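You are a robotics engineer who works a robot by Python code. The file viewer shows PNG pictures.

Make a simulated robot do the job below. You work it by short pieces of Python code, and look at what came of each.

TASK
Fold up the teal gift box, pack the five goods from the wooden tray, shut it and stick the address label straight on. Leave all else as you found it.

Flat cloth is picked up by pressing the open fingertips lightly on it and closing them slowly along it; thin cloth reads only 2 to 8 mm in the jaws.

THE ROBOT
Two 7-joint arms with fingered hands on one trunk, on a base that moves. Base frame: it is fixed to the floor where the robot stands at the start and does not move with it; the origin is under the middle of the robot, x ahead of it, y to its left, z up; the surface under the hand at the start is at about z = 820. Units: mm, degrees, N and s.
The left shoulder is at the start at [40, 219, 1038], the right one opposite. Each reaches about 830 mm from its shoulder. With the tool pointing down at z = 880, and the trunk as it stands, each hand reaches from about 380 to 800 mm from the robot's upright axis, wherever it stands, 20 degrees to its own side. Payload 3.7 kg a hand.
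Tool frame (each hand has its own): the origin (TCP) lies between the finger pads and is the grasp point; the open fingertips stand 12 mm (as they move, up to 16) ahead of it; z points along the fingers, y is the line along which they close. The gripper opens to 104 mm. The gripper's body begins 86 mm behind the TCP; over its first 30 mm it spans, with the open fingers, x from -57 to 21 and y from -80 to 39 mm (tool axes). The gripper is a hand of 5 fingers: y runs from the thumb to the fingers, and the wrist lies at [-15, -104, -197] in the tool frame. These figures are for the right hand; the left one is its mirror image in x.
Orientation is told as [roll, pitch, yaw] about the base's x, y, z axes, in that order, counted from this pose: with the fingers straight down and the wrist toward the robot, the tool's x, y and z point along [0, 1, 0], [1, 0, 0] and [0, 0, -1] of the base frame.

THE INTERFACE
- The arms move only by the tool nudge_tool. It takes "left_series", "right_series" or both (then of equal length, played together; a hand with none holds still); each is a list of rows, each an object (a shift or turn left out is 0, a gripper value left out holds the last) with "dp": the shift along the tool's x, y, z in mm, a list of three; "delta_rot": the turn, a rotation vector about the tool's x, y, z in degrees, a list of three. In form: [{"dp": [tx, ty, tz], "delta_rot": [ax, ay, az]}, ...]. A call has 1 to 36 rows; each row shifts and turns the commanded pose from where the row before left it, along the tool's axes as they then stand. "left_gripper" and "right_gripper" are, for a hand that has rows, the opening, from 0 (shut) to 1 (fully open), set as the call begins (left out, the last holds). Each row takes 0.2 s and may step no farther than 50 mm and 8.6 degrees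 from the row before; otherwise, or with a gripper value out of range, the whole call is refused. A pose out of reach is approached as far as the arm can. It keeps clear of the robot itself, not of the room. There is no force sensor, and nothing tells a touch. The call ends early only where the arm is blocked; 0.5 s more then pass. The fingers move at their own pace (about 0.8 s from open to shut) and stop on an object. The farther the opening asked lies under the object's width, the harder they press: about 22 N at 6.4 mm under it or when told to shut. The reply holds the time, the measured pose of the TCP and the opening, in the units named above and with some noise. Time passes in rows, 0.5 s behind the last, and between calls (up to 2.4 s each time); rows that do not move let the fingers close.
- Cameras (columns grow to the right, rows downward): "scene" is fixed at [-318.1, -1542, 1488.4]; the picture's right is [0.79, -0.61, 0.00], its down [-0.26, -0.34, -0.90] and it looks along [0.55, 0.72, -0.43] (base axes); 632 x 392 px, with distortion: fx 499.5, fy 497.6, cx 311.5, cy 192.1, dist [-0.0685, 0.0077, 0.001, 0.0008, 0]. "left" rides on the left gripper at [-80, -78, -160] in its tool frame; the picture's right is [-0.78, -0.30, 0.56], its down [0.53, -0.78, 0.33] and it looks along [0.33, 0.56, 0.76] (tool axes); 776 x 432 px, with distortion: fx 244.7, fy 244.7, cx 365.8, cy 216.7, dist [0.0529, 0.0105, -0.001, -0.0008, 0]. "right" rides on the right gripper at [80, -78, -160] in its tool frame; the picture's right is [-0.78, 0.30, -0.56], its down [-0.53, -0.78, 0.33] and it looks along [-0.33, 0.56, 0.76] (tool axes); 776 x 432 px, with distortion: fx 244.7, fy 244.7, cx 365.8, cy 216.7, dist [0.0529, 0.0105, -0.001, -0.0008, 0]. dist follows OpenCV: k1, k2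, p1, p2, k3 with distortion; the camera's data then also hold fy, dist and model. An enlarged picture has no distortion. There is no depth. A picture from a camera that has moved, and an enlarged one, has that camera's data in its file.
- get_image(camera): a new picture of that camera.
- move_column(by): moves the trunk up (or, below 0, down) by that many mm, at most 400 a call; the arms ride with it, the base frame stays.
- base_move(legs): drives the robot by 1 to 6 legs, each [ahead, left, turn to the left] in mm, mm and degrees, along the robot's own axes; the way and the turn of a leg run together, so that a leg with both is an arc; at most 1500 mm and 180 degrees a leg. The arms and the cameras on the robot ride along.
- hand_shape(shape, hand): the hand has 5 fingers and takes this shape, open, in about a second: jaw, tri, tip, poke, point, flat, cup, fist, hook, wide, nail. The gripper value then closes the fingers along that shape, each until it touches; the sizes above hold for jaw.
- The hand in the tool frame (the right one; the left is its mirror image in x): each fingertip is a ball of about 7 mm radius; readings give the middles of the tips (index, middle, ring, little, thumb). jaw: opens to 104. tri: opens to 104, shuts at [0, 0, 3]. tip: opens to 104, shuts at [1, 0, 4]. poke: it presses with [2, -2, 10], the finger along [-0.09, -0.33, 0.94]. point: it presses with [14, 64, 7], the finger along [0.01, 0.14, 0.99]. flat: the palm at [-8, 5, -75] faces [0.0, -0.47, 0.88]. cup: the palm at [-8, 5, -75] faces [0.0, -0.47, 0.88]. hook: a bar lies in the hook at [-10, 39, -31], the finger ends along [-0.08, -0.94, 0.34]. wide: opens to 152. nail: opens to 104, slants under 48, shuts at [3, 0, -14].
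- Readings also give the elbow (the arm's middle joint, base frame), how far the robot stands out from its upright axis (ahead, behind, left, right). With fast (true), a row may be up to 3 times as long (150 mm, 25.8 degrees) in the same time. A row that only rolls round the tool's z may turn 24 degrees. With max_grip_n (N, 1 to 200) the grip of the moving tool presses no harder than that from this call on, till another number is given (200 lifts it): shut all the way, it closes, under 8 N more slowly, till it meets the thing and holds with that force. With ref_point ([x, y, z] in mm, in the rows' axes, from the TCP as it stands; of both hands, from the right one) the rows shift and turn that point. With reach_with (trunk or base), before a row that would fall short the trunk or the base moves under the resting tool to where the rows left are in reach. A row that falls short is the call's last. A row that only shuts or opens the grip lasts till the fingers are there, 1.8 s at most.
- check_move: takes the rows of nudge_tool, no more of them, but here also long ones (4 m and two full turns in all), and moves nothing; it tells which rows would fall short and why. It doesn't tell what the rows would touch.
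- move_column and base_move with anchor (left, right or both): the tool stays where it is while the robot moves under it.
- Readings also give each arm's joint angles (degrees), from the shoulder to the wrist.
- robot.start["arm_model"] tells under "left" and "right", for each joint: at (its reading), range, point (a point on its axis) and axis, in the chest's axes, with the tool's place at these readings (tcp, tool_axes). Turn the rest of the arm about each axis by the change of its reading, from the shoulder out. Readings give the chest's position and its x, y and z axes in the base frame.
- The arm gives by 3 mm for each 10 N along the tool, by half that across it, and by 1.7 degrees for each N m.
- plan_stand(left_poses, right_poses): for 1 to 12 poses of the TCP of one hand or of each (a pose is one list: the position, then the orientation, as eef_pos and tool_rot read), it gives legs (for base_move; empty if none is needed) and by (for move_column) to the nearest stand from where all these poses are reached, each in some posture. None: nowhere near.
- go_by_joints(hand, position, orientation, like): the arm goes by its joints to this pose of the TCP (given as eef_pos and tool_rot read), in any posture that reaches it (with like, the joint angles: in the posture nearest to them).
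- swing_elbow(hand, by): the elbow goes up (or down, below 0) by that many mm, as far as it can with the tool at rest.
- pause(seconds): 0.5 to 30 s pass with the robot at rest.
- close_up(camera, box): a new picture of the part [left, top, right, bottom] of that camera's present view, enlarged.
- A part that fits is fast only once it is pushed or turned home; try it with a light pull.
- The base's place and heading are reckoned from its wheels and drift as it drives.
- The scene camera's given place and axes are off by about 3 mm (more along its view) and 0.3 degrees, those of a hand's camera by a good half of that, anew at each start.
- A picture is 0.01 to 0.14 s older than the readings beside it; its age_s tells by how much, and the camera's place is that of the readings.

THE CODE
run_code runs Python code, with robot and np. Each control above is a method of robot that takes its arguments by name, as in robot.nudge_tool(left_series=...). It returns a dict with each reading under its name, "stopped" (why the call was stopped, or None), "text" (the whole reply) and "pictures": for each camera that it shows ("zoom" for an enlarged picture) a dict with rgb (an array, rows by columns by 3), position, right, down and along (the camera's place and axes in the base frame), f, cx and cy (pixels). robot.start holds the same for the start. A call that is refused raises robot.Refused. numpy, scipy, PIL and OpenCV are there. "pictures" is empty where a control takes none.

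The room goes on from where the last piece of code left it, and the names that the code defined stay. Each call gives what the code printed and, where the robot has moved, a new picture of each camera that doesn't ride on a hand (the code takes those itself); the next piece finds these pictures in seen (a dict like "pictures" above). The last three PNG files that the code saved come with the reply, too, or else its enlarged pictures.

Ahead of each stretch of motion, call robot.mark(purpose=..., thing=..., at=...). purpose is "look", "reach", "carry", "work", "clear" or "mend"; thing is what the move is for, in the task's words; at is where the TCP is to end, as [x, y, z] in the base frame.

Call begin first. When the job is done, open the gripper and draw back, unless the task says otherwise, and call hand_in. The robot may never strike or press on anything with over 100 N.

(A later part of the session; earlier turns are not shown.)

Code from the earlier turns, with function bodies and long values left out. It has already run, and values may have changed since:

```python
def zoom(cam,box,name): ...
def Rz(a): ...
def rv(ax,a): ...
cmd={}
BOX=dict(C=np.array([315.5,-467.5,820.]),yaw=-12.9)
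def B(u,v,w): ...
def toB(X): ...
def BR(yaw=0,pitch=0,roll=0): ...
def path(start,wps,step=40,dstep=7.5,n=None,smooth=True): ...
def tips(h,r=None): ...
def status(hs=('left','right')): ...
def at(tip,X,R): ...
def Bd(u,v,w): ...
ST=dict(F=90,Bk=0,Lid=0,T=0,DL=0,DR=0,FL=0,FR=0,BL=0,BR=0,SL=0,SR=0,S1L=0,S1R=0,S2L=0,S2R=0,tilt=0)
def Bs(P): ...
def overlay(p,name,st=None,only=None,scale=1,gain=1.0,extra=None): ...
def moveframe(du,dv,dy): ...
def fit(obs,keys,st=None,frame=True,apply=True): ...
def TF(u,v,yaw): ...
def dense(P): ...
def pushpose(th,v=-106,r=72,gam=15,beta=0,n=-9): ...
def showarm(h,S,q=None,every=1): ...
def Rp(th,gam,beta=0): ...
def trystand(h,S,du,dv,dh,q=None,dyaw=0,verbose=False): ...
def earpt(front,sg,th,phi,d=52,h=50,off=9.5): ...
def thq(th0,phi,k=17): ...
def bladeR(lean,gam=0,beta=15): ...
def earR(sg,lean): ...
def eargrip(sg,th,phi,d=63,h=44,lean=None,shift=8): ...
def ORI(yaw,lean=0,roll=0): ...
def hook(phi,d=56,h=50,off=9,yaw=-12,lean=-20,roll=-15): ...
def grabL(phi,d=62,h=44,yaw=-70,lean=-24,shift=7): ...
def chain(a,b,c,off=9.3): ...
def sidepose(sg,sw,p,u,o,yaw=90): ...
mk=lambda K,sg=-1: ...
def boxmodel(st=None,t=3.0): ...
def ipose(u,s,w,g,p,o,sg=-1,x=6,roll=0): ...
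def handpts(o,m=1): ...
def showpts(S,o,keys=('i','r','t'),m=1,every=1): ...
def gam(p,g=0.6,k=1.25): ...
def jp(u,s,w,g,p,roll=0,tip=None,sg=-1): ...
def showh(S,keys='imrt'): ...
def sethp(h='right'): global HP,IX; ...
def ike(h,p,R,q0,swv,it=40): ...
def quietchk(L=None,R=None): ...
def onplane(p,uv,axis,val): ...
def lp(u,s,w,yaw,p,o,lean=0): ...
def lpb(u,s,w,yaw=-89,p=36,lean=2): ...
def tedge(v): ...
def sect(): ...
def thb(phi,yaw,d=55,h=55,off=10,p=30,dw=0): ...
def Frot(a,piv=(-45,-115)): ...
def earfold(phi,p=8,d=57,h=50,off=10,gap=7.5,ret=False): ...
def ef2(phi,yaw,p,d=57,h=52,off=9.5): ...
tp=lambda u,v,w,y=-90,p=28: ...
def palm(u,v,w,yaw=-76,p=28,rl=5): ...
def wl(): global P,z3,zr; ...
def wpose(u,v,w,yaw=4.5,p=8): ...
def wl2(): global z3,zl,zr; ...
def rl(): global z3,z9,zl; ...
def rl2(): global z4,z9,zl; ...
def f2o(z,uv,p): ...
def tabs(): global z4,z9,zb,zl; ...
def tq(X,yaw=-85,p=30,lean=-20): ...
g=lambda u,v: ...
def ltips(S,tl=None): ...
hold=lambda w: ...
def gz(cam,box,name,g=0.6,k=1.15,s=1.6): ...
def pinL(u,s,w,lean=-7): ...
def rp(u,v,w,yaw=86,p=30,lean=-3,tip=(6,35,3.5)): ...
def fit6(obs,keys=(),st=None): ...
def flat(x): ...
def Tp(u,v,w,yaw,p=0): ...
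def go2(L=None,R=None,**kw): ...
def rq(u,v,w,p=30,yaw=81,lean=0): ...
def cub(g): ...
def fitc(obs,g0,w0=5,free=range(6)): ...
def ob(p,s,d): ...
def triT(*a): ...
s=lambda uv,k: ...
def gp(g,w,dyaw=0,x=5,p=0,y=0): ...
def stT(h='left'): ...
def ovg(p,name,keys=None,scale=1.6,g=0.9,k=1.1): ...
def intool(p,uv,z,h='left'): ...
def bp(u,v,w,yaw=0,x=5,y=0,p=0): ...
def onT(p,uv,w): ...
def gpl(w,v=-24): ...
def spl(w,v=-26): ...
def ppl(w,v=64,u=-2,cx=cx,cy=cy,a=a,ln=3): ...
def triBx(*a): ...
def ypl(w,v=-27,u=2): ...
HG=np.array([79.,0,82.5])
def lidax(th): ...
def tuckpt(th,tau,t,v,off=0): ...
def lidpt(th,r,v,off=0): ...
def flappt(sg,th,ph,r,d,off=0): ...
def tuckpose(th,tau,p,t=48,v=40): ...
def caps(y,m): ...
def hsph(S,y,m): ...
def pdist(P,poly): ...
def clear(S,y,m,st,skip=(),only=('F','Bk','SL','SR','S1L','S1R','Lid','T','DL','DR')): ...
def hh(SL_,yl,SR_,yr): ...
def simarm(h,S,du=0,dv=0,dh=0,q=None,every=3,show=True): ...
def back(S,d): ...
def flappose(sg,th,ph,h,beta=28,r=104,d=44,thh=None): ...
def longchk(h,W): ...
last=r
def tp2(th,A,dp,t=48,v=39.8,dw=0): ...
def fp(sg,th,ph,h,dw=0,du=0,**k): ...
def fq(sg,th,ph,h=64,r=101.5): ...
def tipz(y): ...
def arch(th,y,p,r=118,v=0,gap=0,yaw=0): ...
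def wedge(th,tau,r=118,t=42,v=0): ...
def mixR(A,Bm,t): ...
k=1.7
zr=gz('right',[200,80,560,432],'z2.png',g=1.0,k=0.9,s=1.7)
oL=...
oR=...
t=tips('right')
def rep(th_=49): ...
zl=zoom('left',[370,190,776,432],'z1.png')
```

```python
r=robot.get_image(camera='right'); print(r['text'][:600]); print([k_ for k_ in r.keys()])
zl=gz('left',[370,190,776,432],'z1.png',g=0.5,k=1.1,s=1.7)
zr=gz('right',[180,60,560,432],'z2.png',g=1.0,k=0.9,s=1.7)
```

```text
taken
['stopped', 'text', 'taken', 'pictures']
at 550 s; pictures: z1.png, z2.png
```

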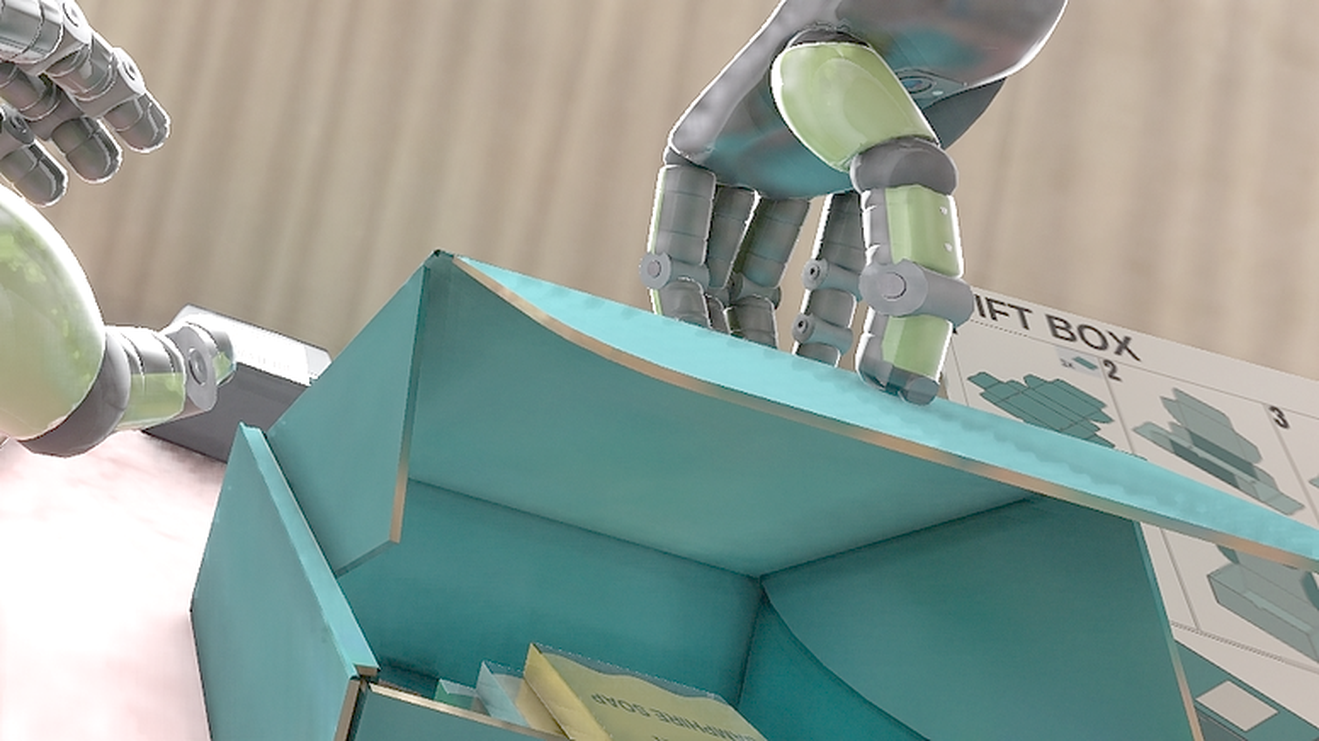

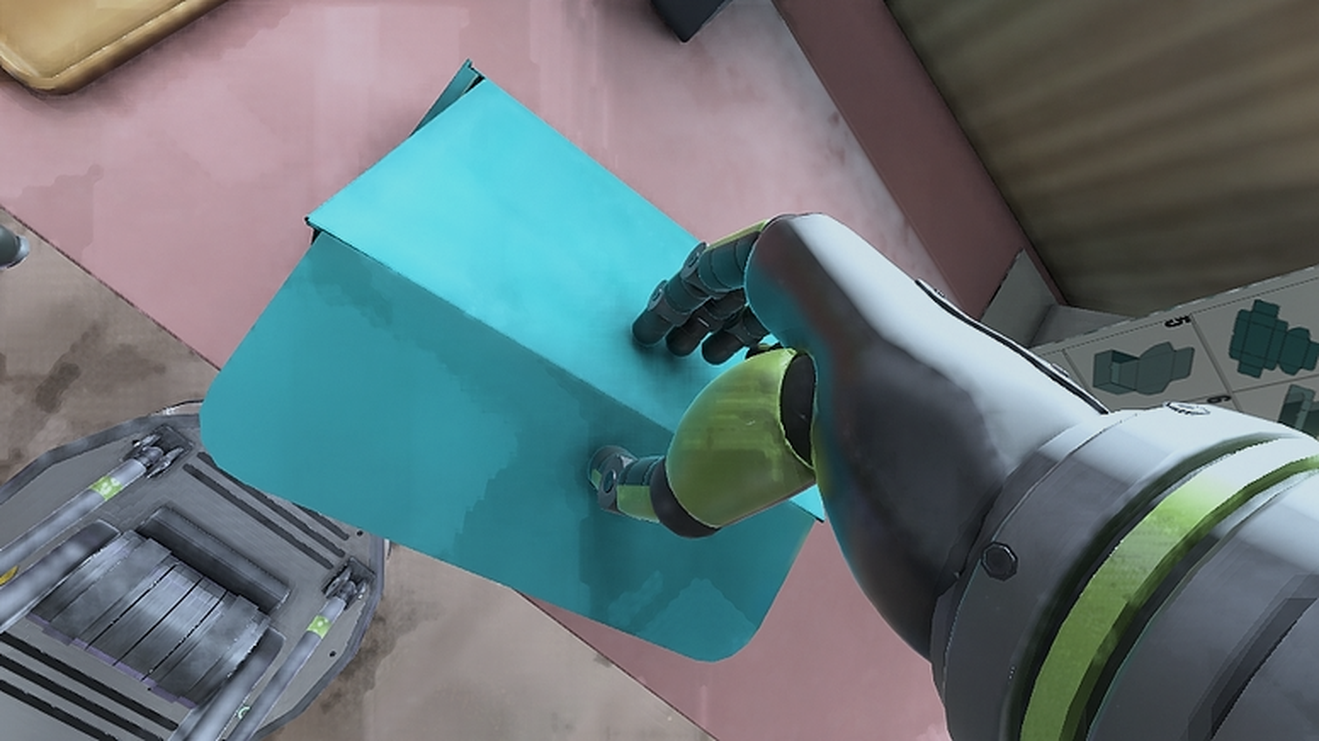

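```python
oL=[(zl,s((437,261),k),'Lid',2),(zl,s((401,541),k),'DL',5),(zl,s((369,685),k),'F',5),(zl,s((191,611),k),'SL',3),(zl,s((243,426),k),'SL',2),(zl,s((758,576),k),'Lid',0)]
oR=[(zr,s((320,233),k),'T',7),(zr,s((219,372),k),'T',6),(zr,s((219,472),k),'T',4),(zr,s((681,655),k),'T',3),(zr,s((757,629),k),'T',1),(zr,s((482,79),k),'Lid',3),(zr,s((470,63),k),'SL',2),(zr,s((815,521),k),'T',0)]
fit(oL,['Lid'],apply=False); fit(oR,['Lid','T'],apply=False); x=fit(oL+oR,['Lid','T'],apply=False)
last=robot.pause(seconds=0.5); status(('right',)); print(last['right_fingertips'])
```

```text
frame [-11.5   3.5   0.5] {'Lid': np.float64(49.3)} res mm [-0.5 -1.5  0.2  1.4  0.   0.5  0.5 -1.   0.3 -0.6 -0.4  0.5]
frame [-9.1  0.1 -0.1] {'Lid': np.float64(49.1), 'T': np.float64(50.6)} res mm [-1.7 -2.5 -4.8  2.5  4.4 -0.9  4.2  0.1 -3.5 -0.   1.3  0.6  0.7  0.1 -0.4  0. ]
frame [-8.6  0.9  0.2] {'Lid': np.float64(49.4), 'T': np.float64(50.0)} res mm [ 0.4 -1.3  1.1  0.4  1.  -1.3  3.  -2.3  2.6 -1.1  0.5 -0.  -2.6 -2.4 -5.6  2.8  3.7 -0.5  4.1 -0.4 -3.6 -0.7  0.1 -0.1 -0.6 -0.7 -1.  -1. ]
right B [-43.5 -10.2 181.8] err [-0.   1.8  0.7] rpy [-0.4 21.9 -0.3] aerr 0.4 w 41.3 q [ 85.  17. -79.  79.  72. -88.  48.]
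   index [-19.2  -4.2 167.8] mid [-18.3 -20.8 168. ] thumb [-67.2 -10.2 188.5] | tool [6.1, 27.7, 3.9] [-0.1, -24.5, 2.6]
[[6.1, 27.7, 3.9], [-10.5, 28.5, 3.5], [-27.1, 24.4, -0.3], [-43.2, 25.1, -12.7], [-0.1, -24.5, 2.6]]
at 551 s; pictures: scene
```

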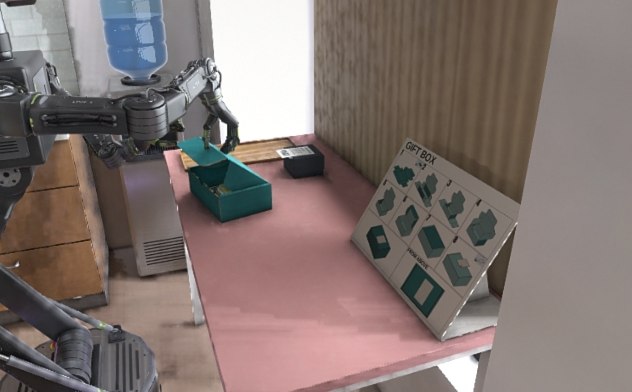

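```python
zl=gz('left',[370,190,776,432],'z1.png',g=0.5,k=1.1,s=1.7)
zr=gz('right',[180,60,560,432],'z2.png',g=1.0,k=0.9,s=1.7)
zs=gz('scene',[185,100,285,230],'z3.png',g=0.6,k=1.1,s=1.8)
print(last['text'][-900:])
```

```text
[247.7, -84.8, 990.9]
left_tool_rot: [-81.4, -44.2, 38.7]
left_width: 44.5
left_shape: wide
left_fingertips: [[-5.5, 30.3, 4.3], [11.6, 29.7, 4.0], [27.5, 30.4, 0.2], [43.5, 33.1, -11.4], [0.3, -31.0, 2.3]]
left_joint angles: [19.1, 53.1, -73.0, 121.1, -81.6, -75.6, 159.7]
left_elbow: [31.2, 295.3, 1020.3]
right_eef_pos: [270.2, -299.7, 1001.8]
right_tool_rot: [-0.4, 21.9, -5.3]
right_width: 41.3
right_shape: wide
right_fingertips: [[6.1, 27.7, 3.9], [-10.5, 28.5, 3.5], [-27.1, 24.4, -0.3], [-43.2, 25.1, -12.7], [-0.1, -24.5, 2.6]]
right_joint angles: [85.1, 17.0, -79.4, 79.3, 72.1, -88.1, 47.8]
right_elbow: [16.2, -496.1, 1187.2]
trunk travel left (down, up): [-446.0, 26.0]
robot x, y, heading: [-222.7, -109.4, -18.0]
stands out: [603.0, 309.0, 531.0, 362.0]
chest position: [-218.1, -109.9, 1209.2]
chest axes: [[0.9502, -0.3115, -0.0025], [0.3115, 0.9502, -0.001], [0.0027, 0.0002, 1.0]]
at 551 s; pictures: z1.png, z2.png, z3.png
```

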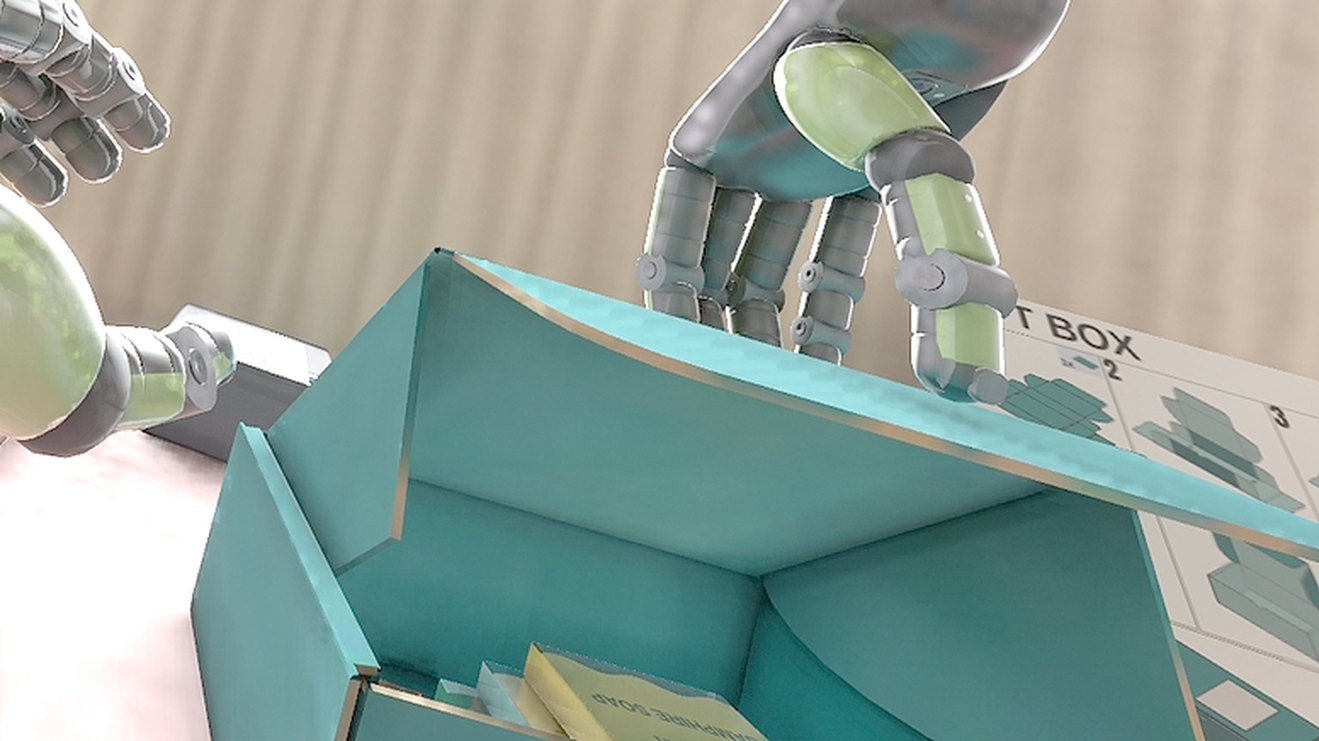

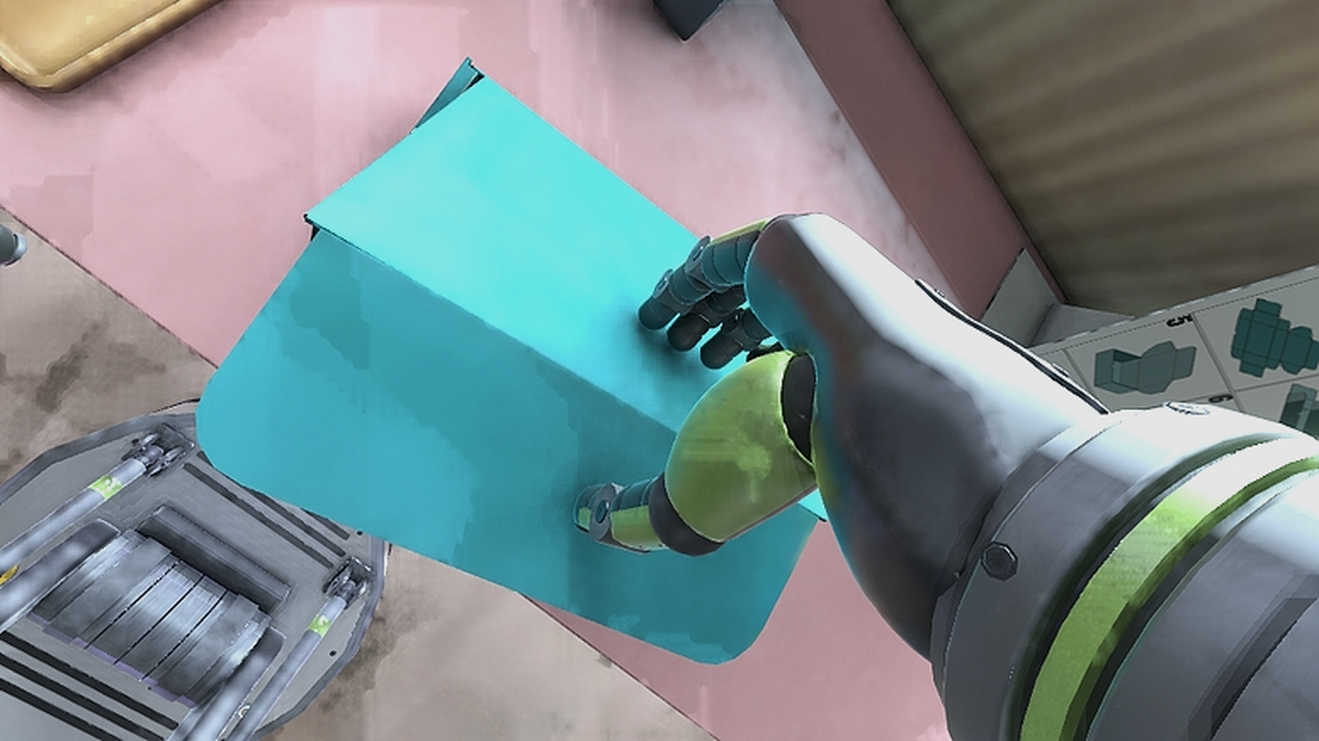

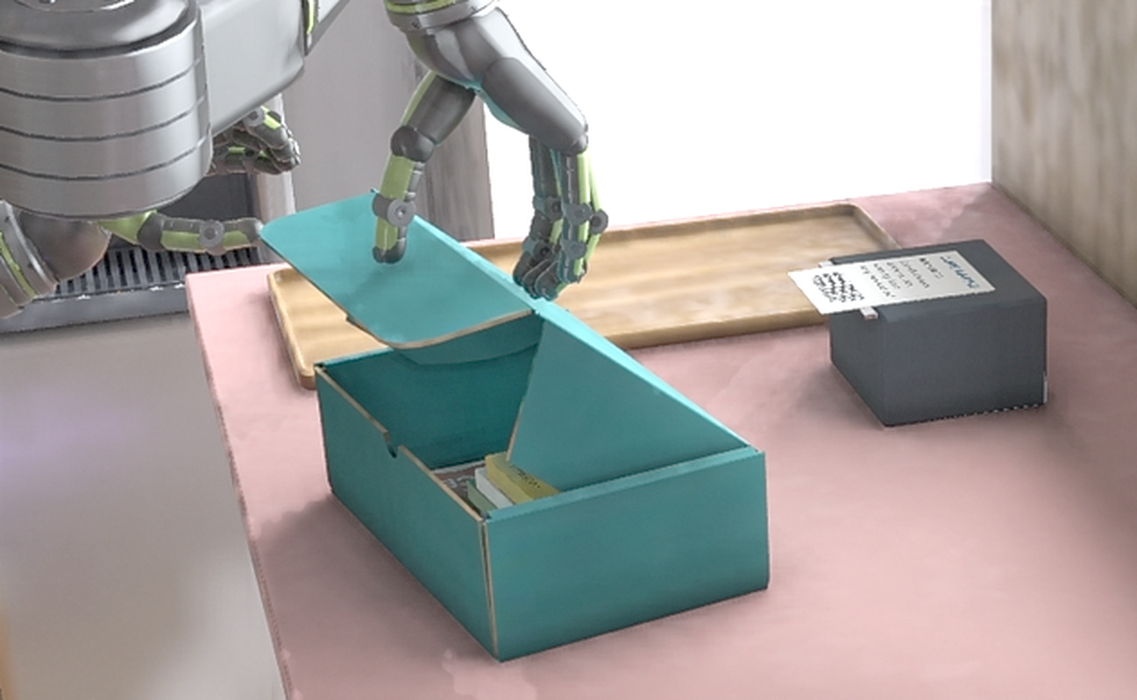

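```python
moveframe(-8.6,0.9,0.2); ST.update({'Lid':49.4,'T':42})
from scipy.optimize import brentq
def thumbpose(th,tau,y=47,t=50,v=-10,g=4,off=8.5):
    T_=tuckpt(th,tau,t,v,off); er,en=lidax(th)
    f=lambda p:-((T_+2*y*np.array([np.cos(np.radians(p)),0,np.sin(np.radians(p))]))-HG)@en-(8.5+g)
    p=brentq(f,-60,60); F_=T_+2*y*np.array([np.cos(np.radians(p)),0,np.sin(np.radians(p))])
    return at(np.array([0,-y,3.]),B(*T_),BR(0,-p)),p,(F_-HG)@er
print(toB(cmd['right'][0]))
for a in [(49.4,40),(50.5,55),(52,70),(54,85),(56,98),(58,110),(63,110),(67,110)]:
    S,p,r_=thumbpose(*a); print(a,toB(S[0]).round(),round(p,1),round(r_),clear(S,47,1,{'Lid':a[0],'T':a[1]}),tuckpt(*a,75,0).round())
W=[thumbpose(*a)[0] for a in [(49.4,42),(50.5,55),(52,70),(54,85)]]
R=[cmd['right']]+path(cmd['right'],W,step=7,dstep=4); print(len(R),quietchk(None,R))
```

```text
[-34.9 -12.8 181.1]
(49.4, 40) [-42. -10. 181.] -16.7 112 [(-1, 'T', 't'), (3, 'Lid', 'f'), (58, 'DR', 'f')] [-113.    0.  184.]
(50.5, 55) [-43. -10. 171.] -8.4 109 [(-1, 'T', 't'), (3, 'Lid', 'f'), (58, 'DR', 'f')] [-112.    0.  160.]
(52, 70) [-42. -10. 160.] -1.0 104 [(-1, 'T', 't'), (3, 'Lid', 'f'), (58, 'DR', 'f')] [-106.    0.  138.]
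(54, 85) [-38. -10. 148.] 4.9 96 [(-1, 'T', 't'), (3, 'Lid', 'f'), (48, 'F', 't')] [-95.   0. 116.]
(56, 98) [-32. -10. 137.] 8.2 86 [(-1, 'T', 't'), (3, 'Lid', 'f'), (35, 'F', 't')] [-82.   0. 101.]
(58, 110) [-24. -10. 128.] 9.6 75 [(-1, 'T', 't'), (3, 'Lid', 'f'), (26, 'F', 't')] [-67.   0.  91.]
(63, 110) [-28. -10. 119.] 14.6 75 [(-1, 'T', 't'), (3, 'Lid', 'f'), (13, 'F', 't')] [-67.   0.  78.]
(67, 110) [-30. -10. 111.] 18.6 75 [(-1, 'T', 't'), (3, 'F', 't'), (3, 'Lid', 'f')] [-67.   0.  68.]
9 every row is in reach
at 551 s; pictures: scene
```

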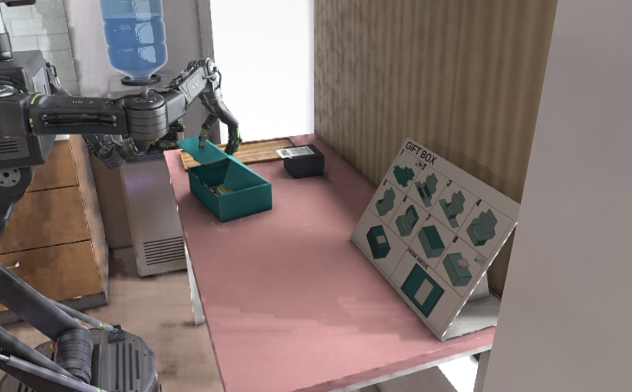

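```python
W=[thumbpose(*a,t=47)[0] for a in [(49.4,42),(50.5,55),(52,70),(54,85)]]
R=[cmd['right']]+path(cmd['right'],W,step=7,dstep=4)
go2(None,R,rg=0.53); rep(54)
st={'Lid':54,'T':82}
zl=zoom('left',[370,190,776,432],'z1.png'); overlay(zl,'z1.png',st=st,scale=1.7,gain=2.2)
zr=zoom('right',[150,80,530,432],'z2.png'); overlay(zr,'z2.png',st=st,scale=1.7,gain=0.9)
zs=gz('scene',[185,100,285,230],'z3.png',g=0.6,k=1.1,s=1.8)
```

```text
right B [-38.2  -7.6 149.6] err [-2.2  2.4  1.4] rpy [-0.1 -2.3 -0.1] aerr 0.3 w 78.7 q [ 80.  27. -86. 104.  45. -75.  67.]
   index [ 10.6  -1.3 147.2] mid [  9.3 -18.6 148.2] thumb [-87.5  -7.6 145.1] | tool [6.4, 48.6, 4.3] [-0.1, -49.5, 2.5]
   r/off [(93, 12.1), (95, 12.2), (98, 14.9)] time 553.8
at 554 s; pictures: scene, z1.png, z2.png, z3.png
```

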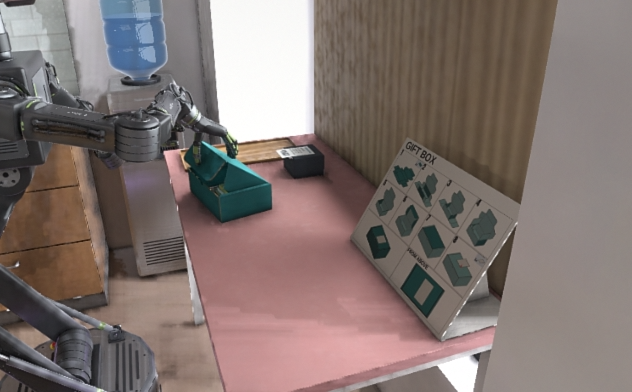

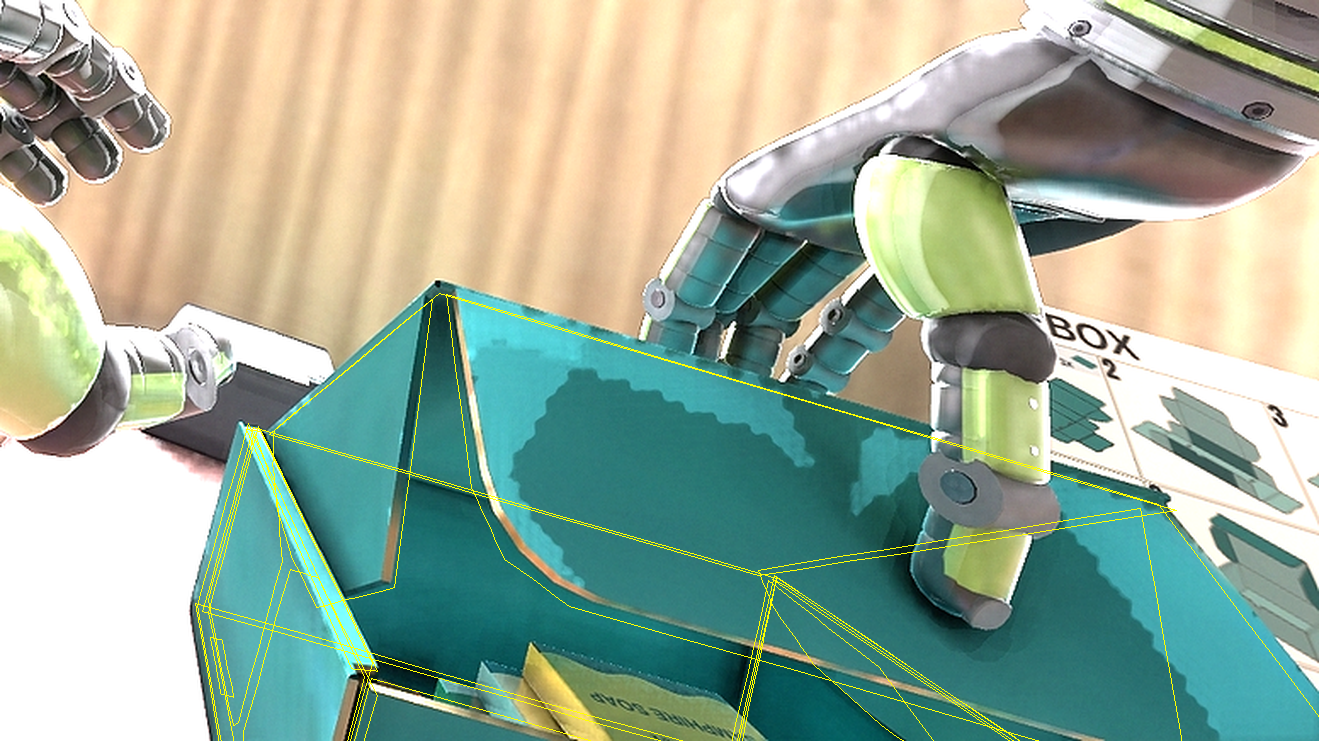

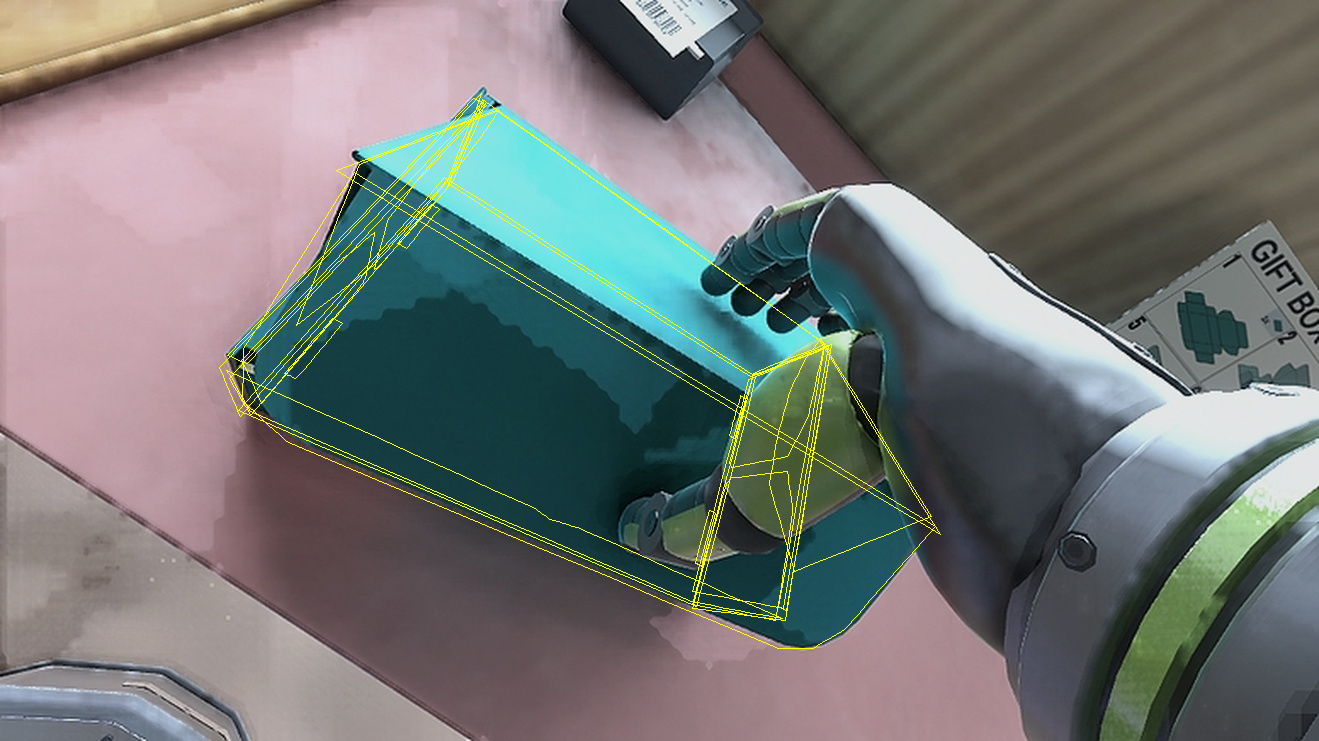

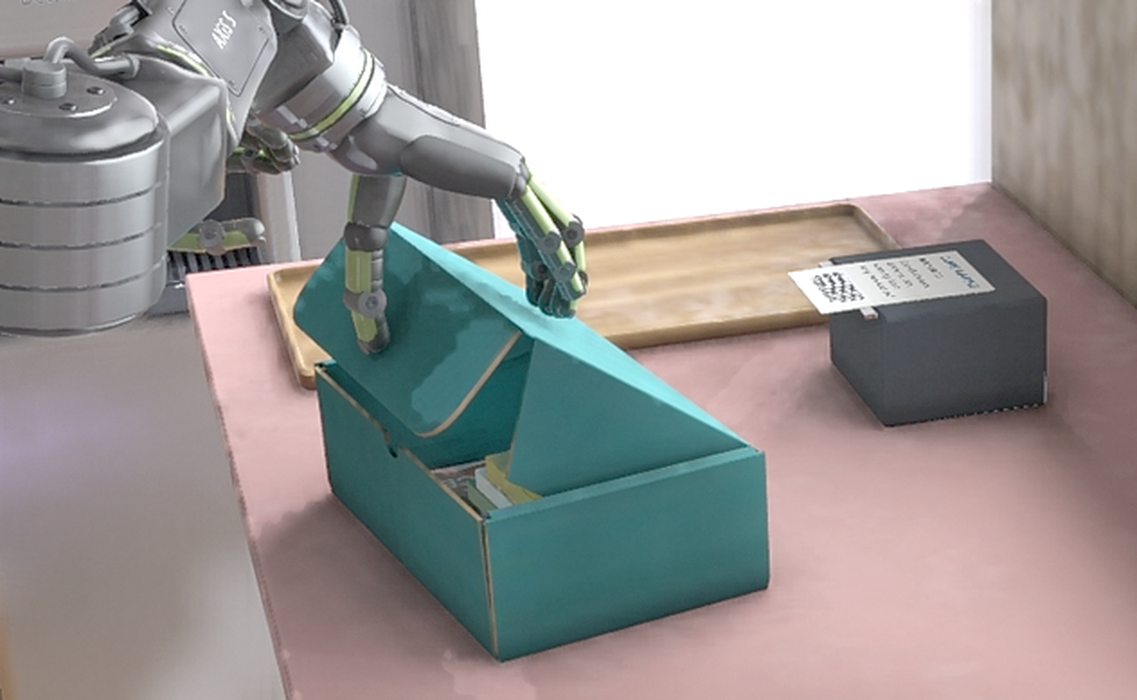

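```python
def tq(th,tau,du=2,dw=-1,g=4):
    S=thumbpose(th,tau,y=49.5,t=47,g=g)[0]; return (S[0]+Bd(du,0,dw),S[1])
W=[tq(55,93,1,-0.5),tq(56.5,102),tq(58,111)]
R=path(cmd['right'],W,step=6,dstep=4); print(len(R),quietchk(None,R))
go2(None,R); rep(58)
st={'Lid':58,'T':109}
zl=zoom('left',[370,220,776,432],'z1.png'); overlay(zl,'z1.png',st=st,scale=1.7,gain=2.2)
zr=gz('right',[150,100,530,400],'z2.png',g=0.55,k=1.1,s=1.7)
zs=gz('scene',[185,110,285,230],'z3.png',g=0.6,k=1.1,s=1.8)
```

```text
5 every row is in reach
right B [-18.4  -7.1 128.9] err [-0.5  2.9  3.1] rpy [ 0.  -5.2  0.1] aerr 0.3 w 81.8 q [ 77.  26. -87. 100.  39. -70.  68.]
   index [ 28.7  -1.5 129. ] mid [ 29.6 -18.1 129.8] thumb [-67.6  -7.4 121.4] | tool [5.5, 46.9, 4.2] [-0.2, -49.7, 3.0]
   r/off [(67, 12.8), (67, 14.0), (70, 16.5)] time 555.3
at 555 s; pictures: scene, z1.png, z2.png, z3.png
```

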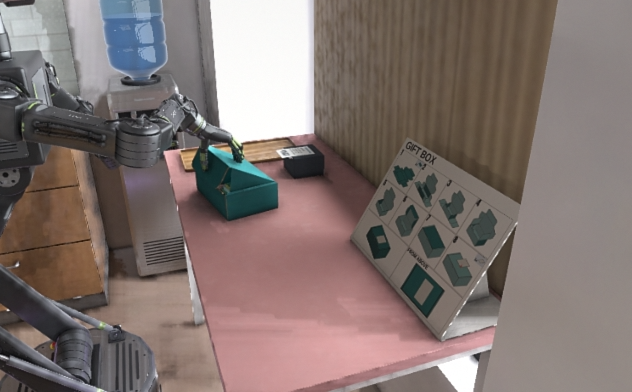

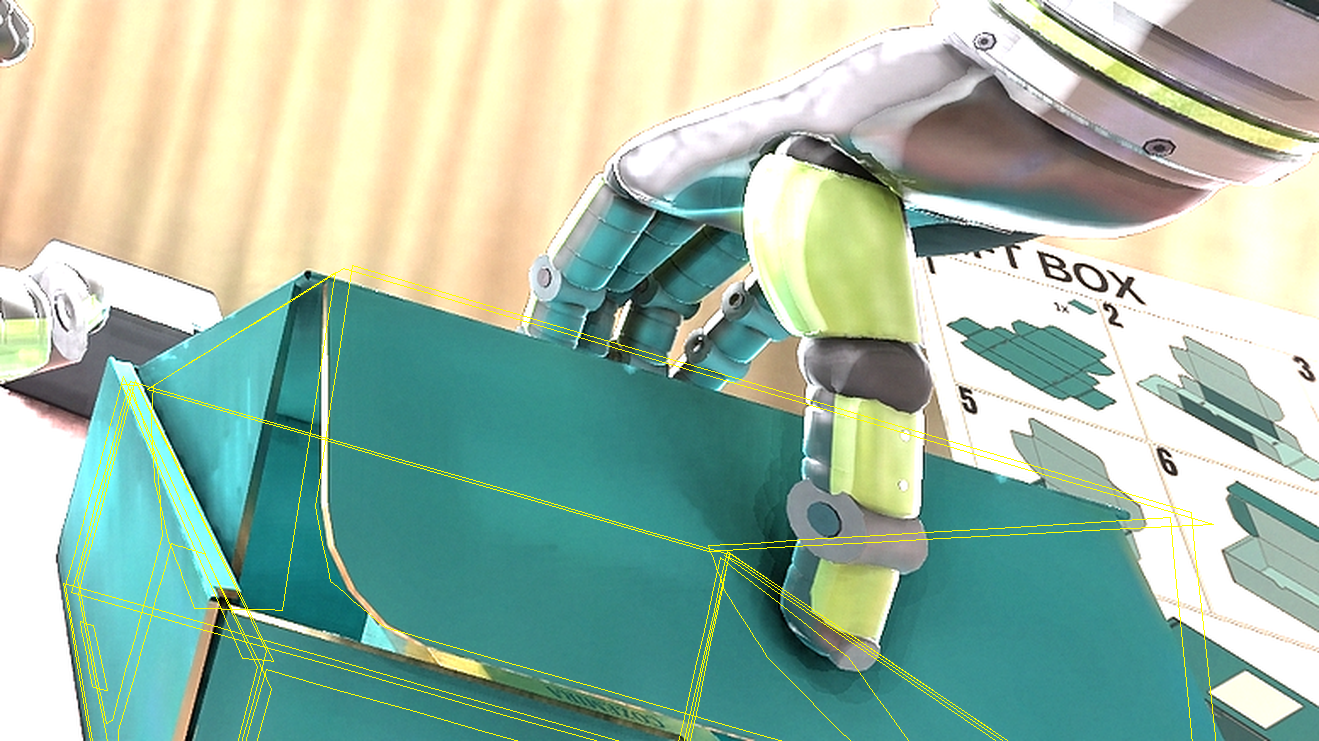

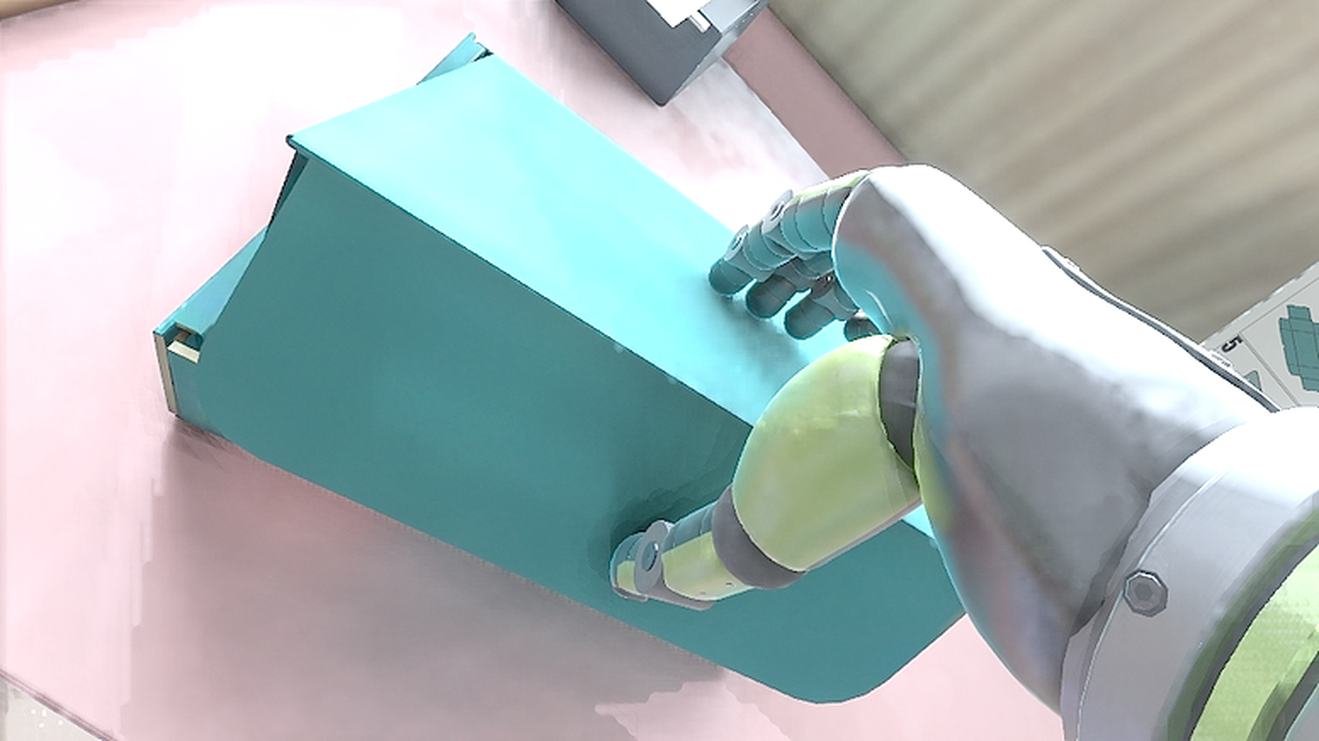

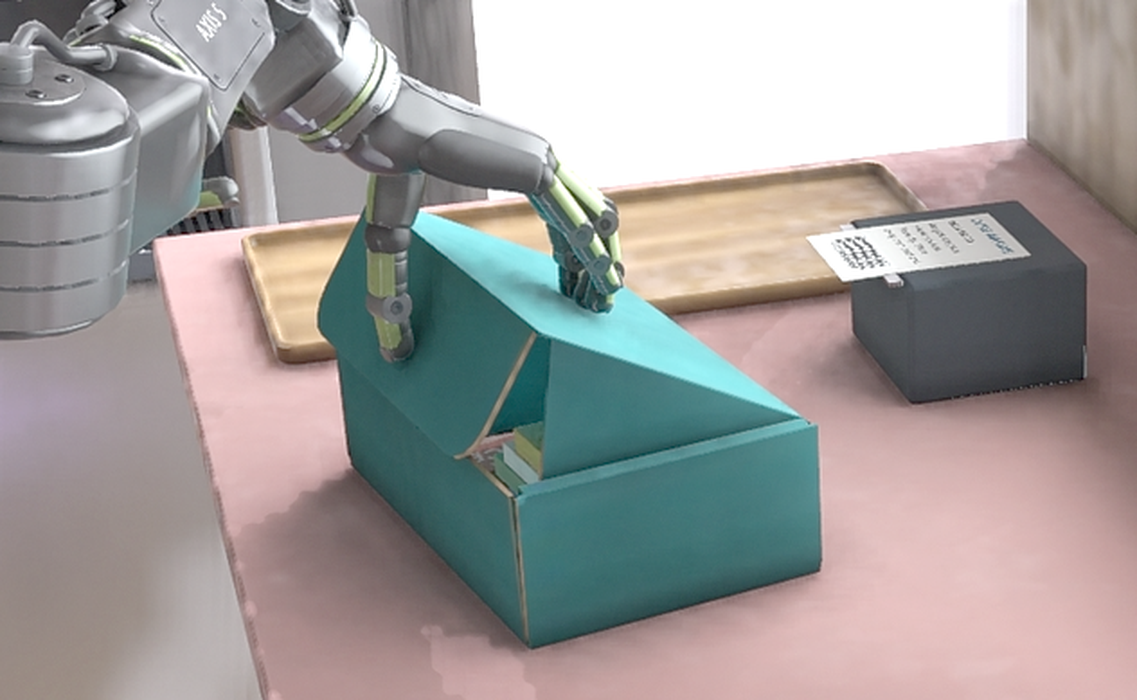

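```python
oL=[(zl,s((308,281),k),'Lid',2),(zl,s((228,606),k),'F',5),(zl,s((57,557),k),'SL',3),(zl,s((110,360),k),'SL',2),(zl,s((322,505),k),'T',6),(zl,s((438,660),k),'T',4)]
oR=[(zr,s((305,157),k),'T',7),(zr,s((198,349),k),'T',6),(zr,s((250,457),k),'T',4),(zr,s((783,697),k),'T',3),(zr,s((893,675),k),'T',1),(zr,s((490,55),k),'Lid',3),(zr,s((471,35),k),'SL',2),(zr,s((156,334),k),'SL',1),(zr,s((172,413),k),'SL',0)]
st={'Lid':60,'T':93}
fit(oL,['Lid','T'],st=st,apply=False); fit(oR,['Lid','T'],st=st,apply=False); x=fit(oL+oR,['Lid','T'],st=st,apply=False)
print(tips('right'))
```

```text
frame [16.6  2.5 -0.5] {'Lid': np.float64(61.6), 'T': np.float64(75.2)} res mm [-1.2  0.8 -0.2  1.2 -0.3  0.2  0.7 -0.4  1.6  1.7 -1.  -2.2]
frame [25.  -1.5 -0.1] {'Lid': np.float64(61.8), 'T': np.float64(82.8)} res mm [ 0.3 -1.1 -1.6 -0.2 -1.9 -1.5  4.8 -0.9 -5.6  0.8 -0.3  0.2  0.6  0.2  1.7  1.   1.1  2.1]
frame [25.4 -1.3  0.4] {'Lid': np.float64(61.9), 'T': np.float64(81.6)} res mm [ 0.5  1.   2.5 -1.8  1.5 -3.1  2.1 -2.2  0.6  1.7 -4.8 -4.   0.1 -0.3 -2.2  1.2 -2.4  0.1  5.6 -0.5 -5.   0.6 -1.4 -0.1 -0.5 -0.   1.7  1.8  1.   2.9]
[[ 28.7  -1.5 129. ]
 [ 29.6 -18.1 129.8]
 [ 28.5 -34.3 133.6]
 [ 28.1 -50.4 148.6]
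 [-67.6  -7.4 121.4]]
at 555 s; pictures: none, as the robot has not moved
```

```python
moveframe(24,-0.5,0.2); ST.update({'Lid':61.8,'T':82})
S=cmd['right']; print(toB(S[0]))
R=[S,(S[0]+Bd(2,0,2),S[1]),(S[0]+Bd(5,0,4),rv(Rz(BOX['yaw'])@[0,1.,0],-1)@S[1]),(S[0]+Bd(8,0,6),rv(Rz(BOX['yaw'])@[0,1.,0],-2.5)@S[1])]
go2(None,R,rg=0.46,max_grip_n=6); rep(58)
st={'Lid':58,'T':105}
zl=zoom('left',[370,220,776,432],'z1.png'); overlay(zl,'z1.png',st=st,scale=1.7,gain=2.2)
zr=gz('right',[150,100,530,400],'z2.png',g=0.55,k=1.1,s=1.7)
zs=gz('scene',[185,110,285,230],'z3.png',g=0.6,k=1.1,s=1.8)
```

```text
[-41.9  -9.4 125.8]
right B [-33.8  -7.2 132.3] err [0.1 2.2 0.5] rpy [-0.  -7.4  0. ] aerr 0.2 w 79.0 q [ 76.  26. -86. 100.  37. -70.  68.]
   index [  9.9  -2.2 134.2] mid [ 11.8 -18.2 134.5] thumb [-78.5  -6.6 122.3] | tool [5.0, 43.6, 3.7] [0.6, -45.6, 4.2]
   r/off [(86, 7.3), (85, 8.5), (91, 7.9)] time 556.6
at 557 s; pictures: scene, z1.png, z2.png, z3.png
```

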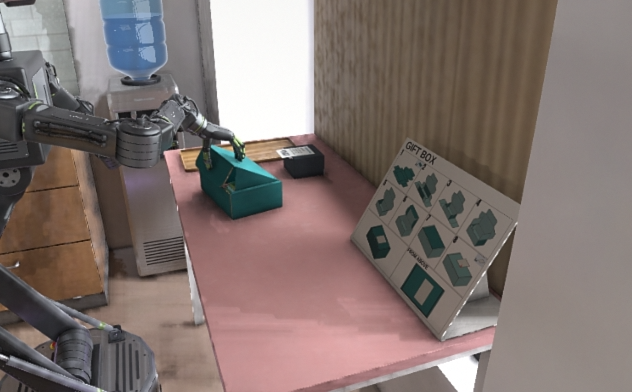

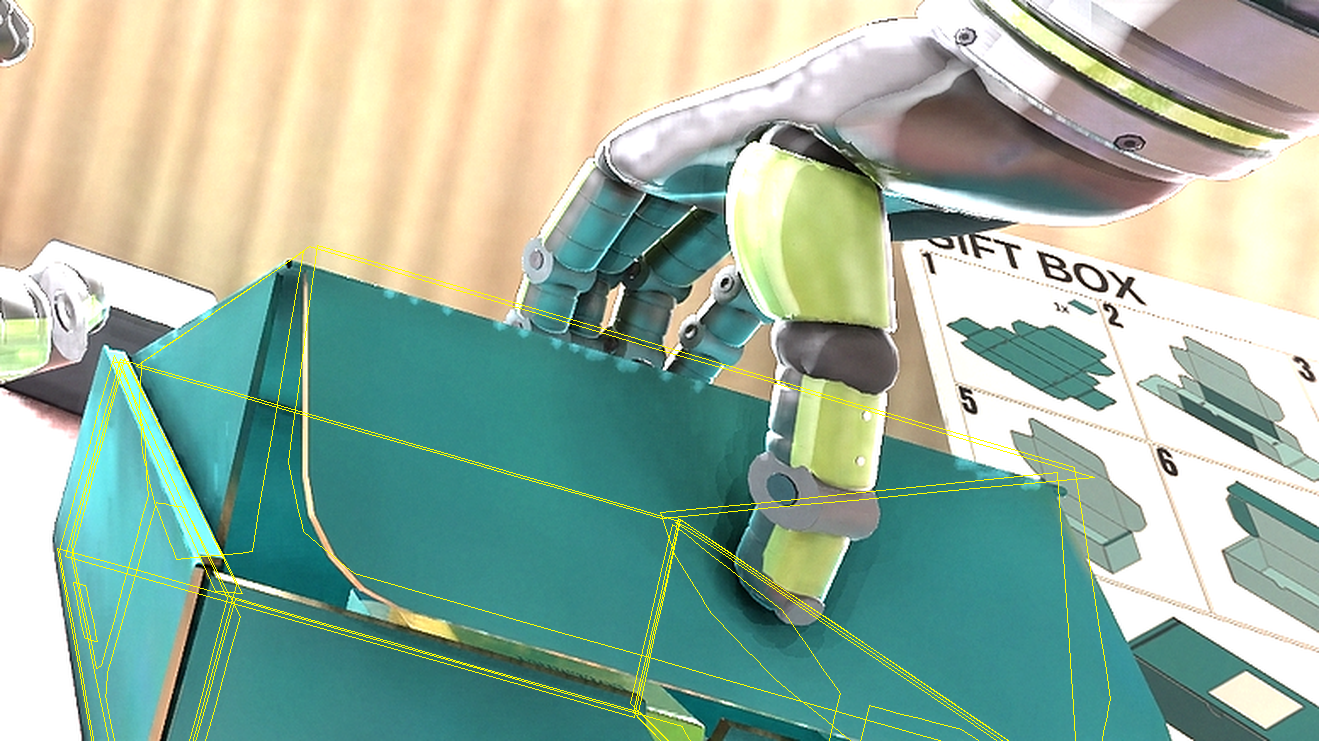

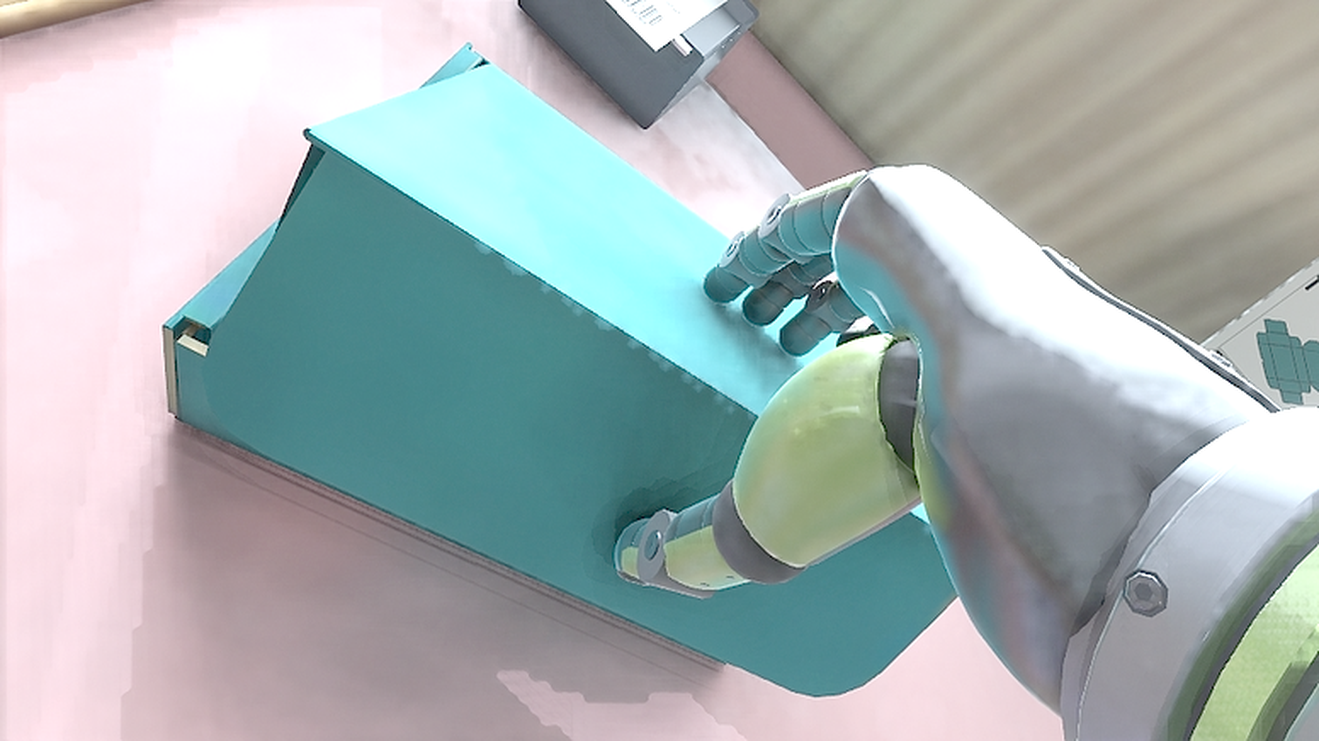

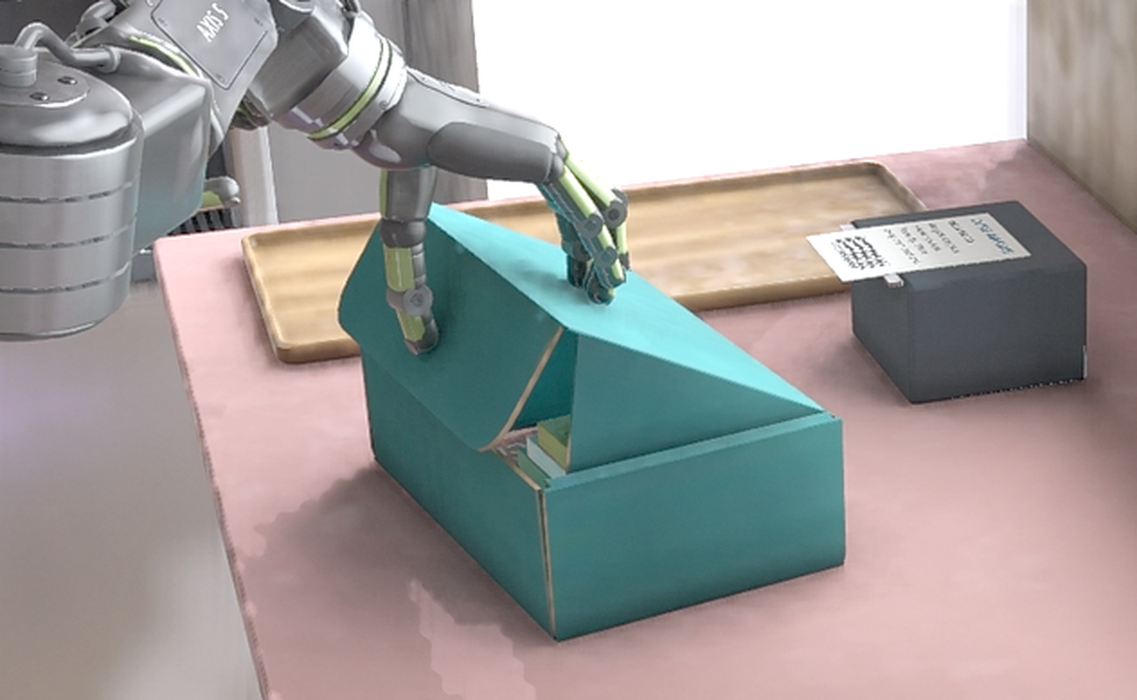

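```python
for i in range(2):
    last=robot.pause(seconds=0.6); print(last['right_width'],last['right_fingertips'])
status(('right',))
zl=gz('left',[370,220,776,432],'z1.png',g=0.55,k=1.1,s=1.7)
zr=gz('right',[150,100,530,400],'z2.png',g=0.55,k=1.1,s=1.7)
zs=gz('scene',[185,110,285,230],'z3.png',g=0.6,k=1.1,s=1.8)
```

```text
78.5 [[6.5, 42.8, 3.9], [-11.0, 45.5, 3.7], [-26.8, 40.2, 0.1], [-42.7, 40.8, -12.8], [0.6, -45.6, 4.2]]
78.5 [[6.5, 42.8, 3.9], [-11.0, 45.5, 3.7], [-26.8, 40.2, 0.1], [-42.7, 40.8, -12.8], [0.6, -45.6, 4.2]]
right B [-33.7  -7.2 132.2] err [0.2 2.2 0.4] rpy [-0.  -7.4 -0.1] aerr 0.1 w 78.5 q [ 76.  26. -86. 100.  37. -70.  68.]
   index [  9.3  -0.7 133.8] mid [ 11.9 -18.2 134.4] thumb [-78.4  -6.5 122.2] | tool [6.5, 42.8, 3.9] [0.6, -45.6, 4.2]
at 558 s; pictures: scene, z1.png, z2.png, z3.png
```

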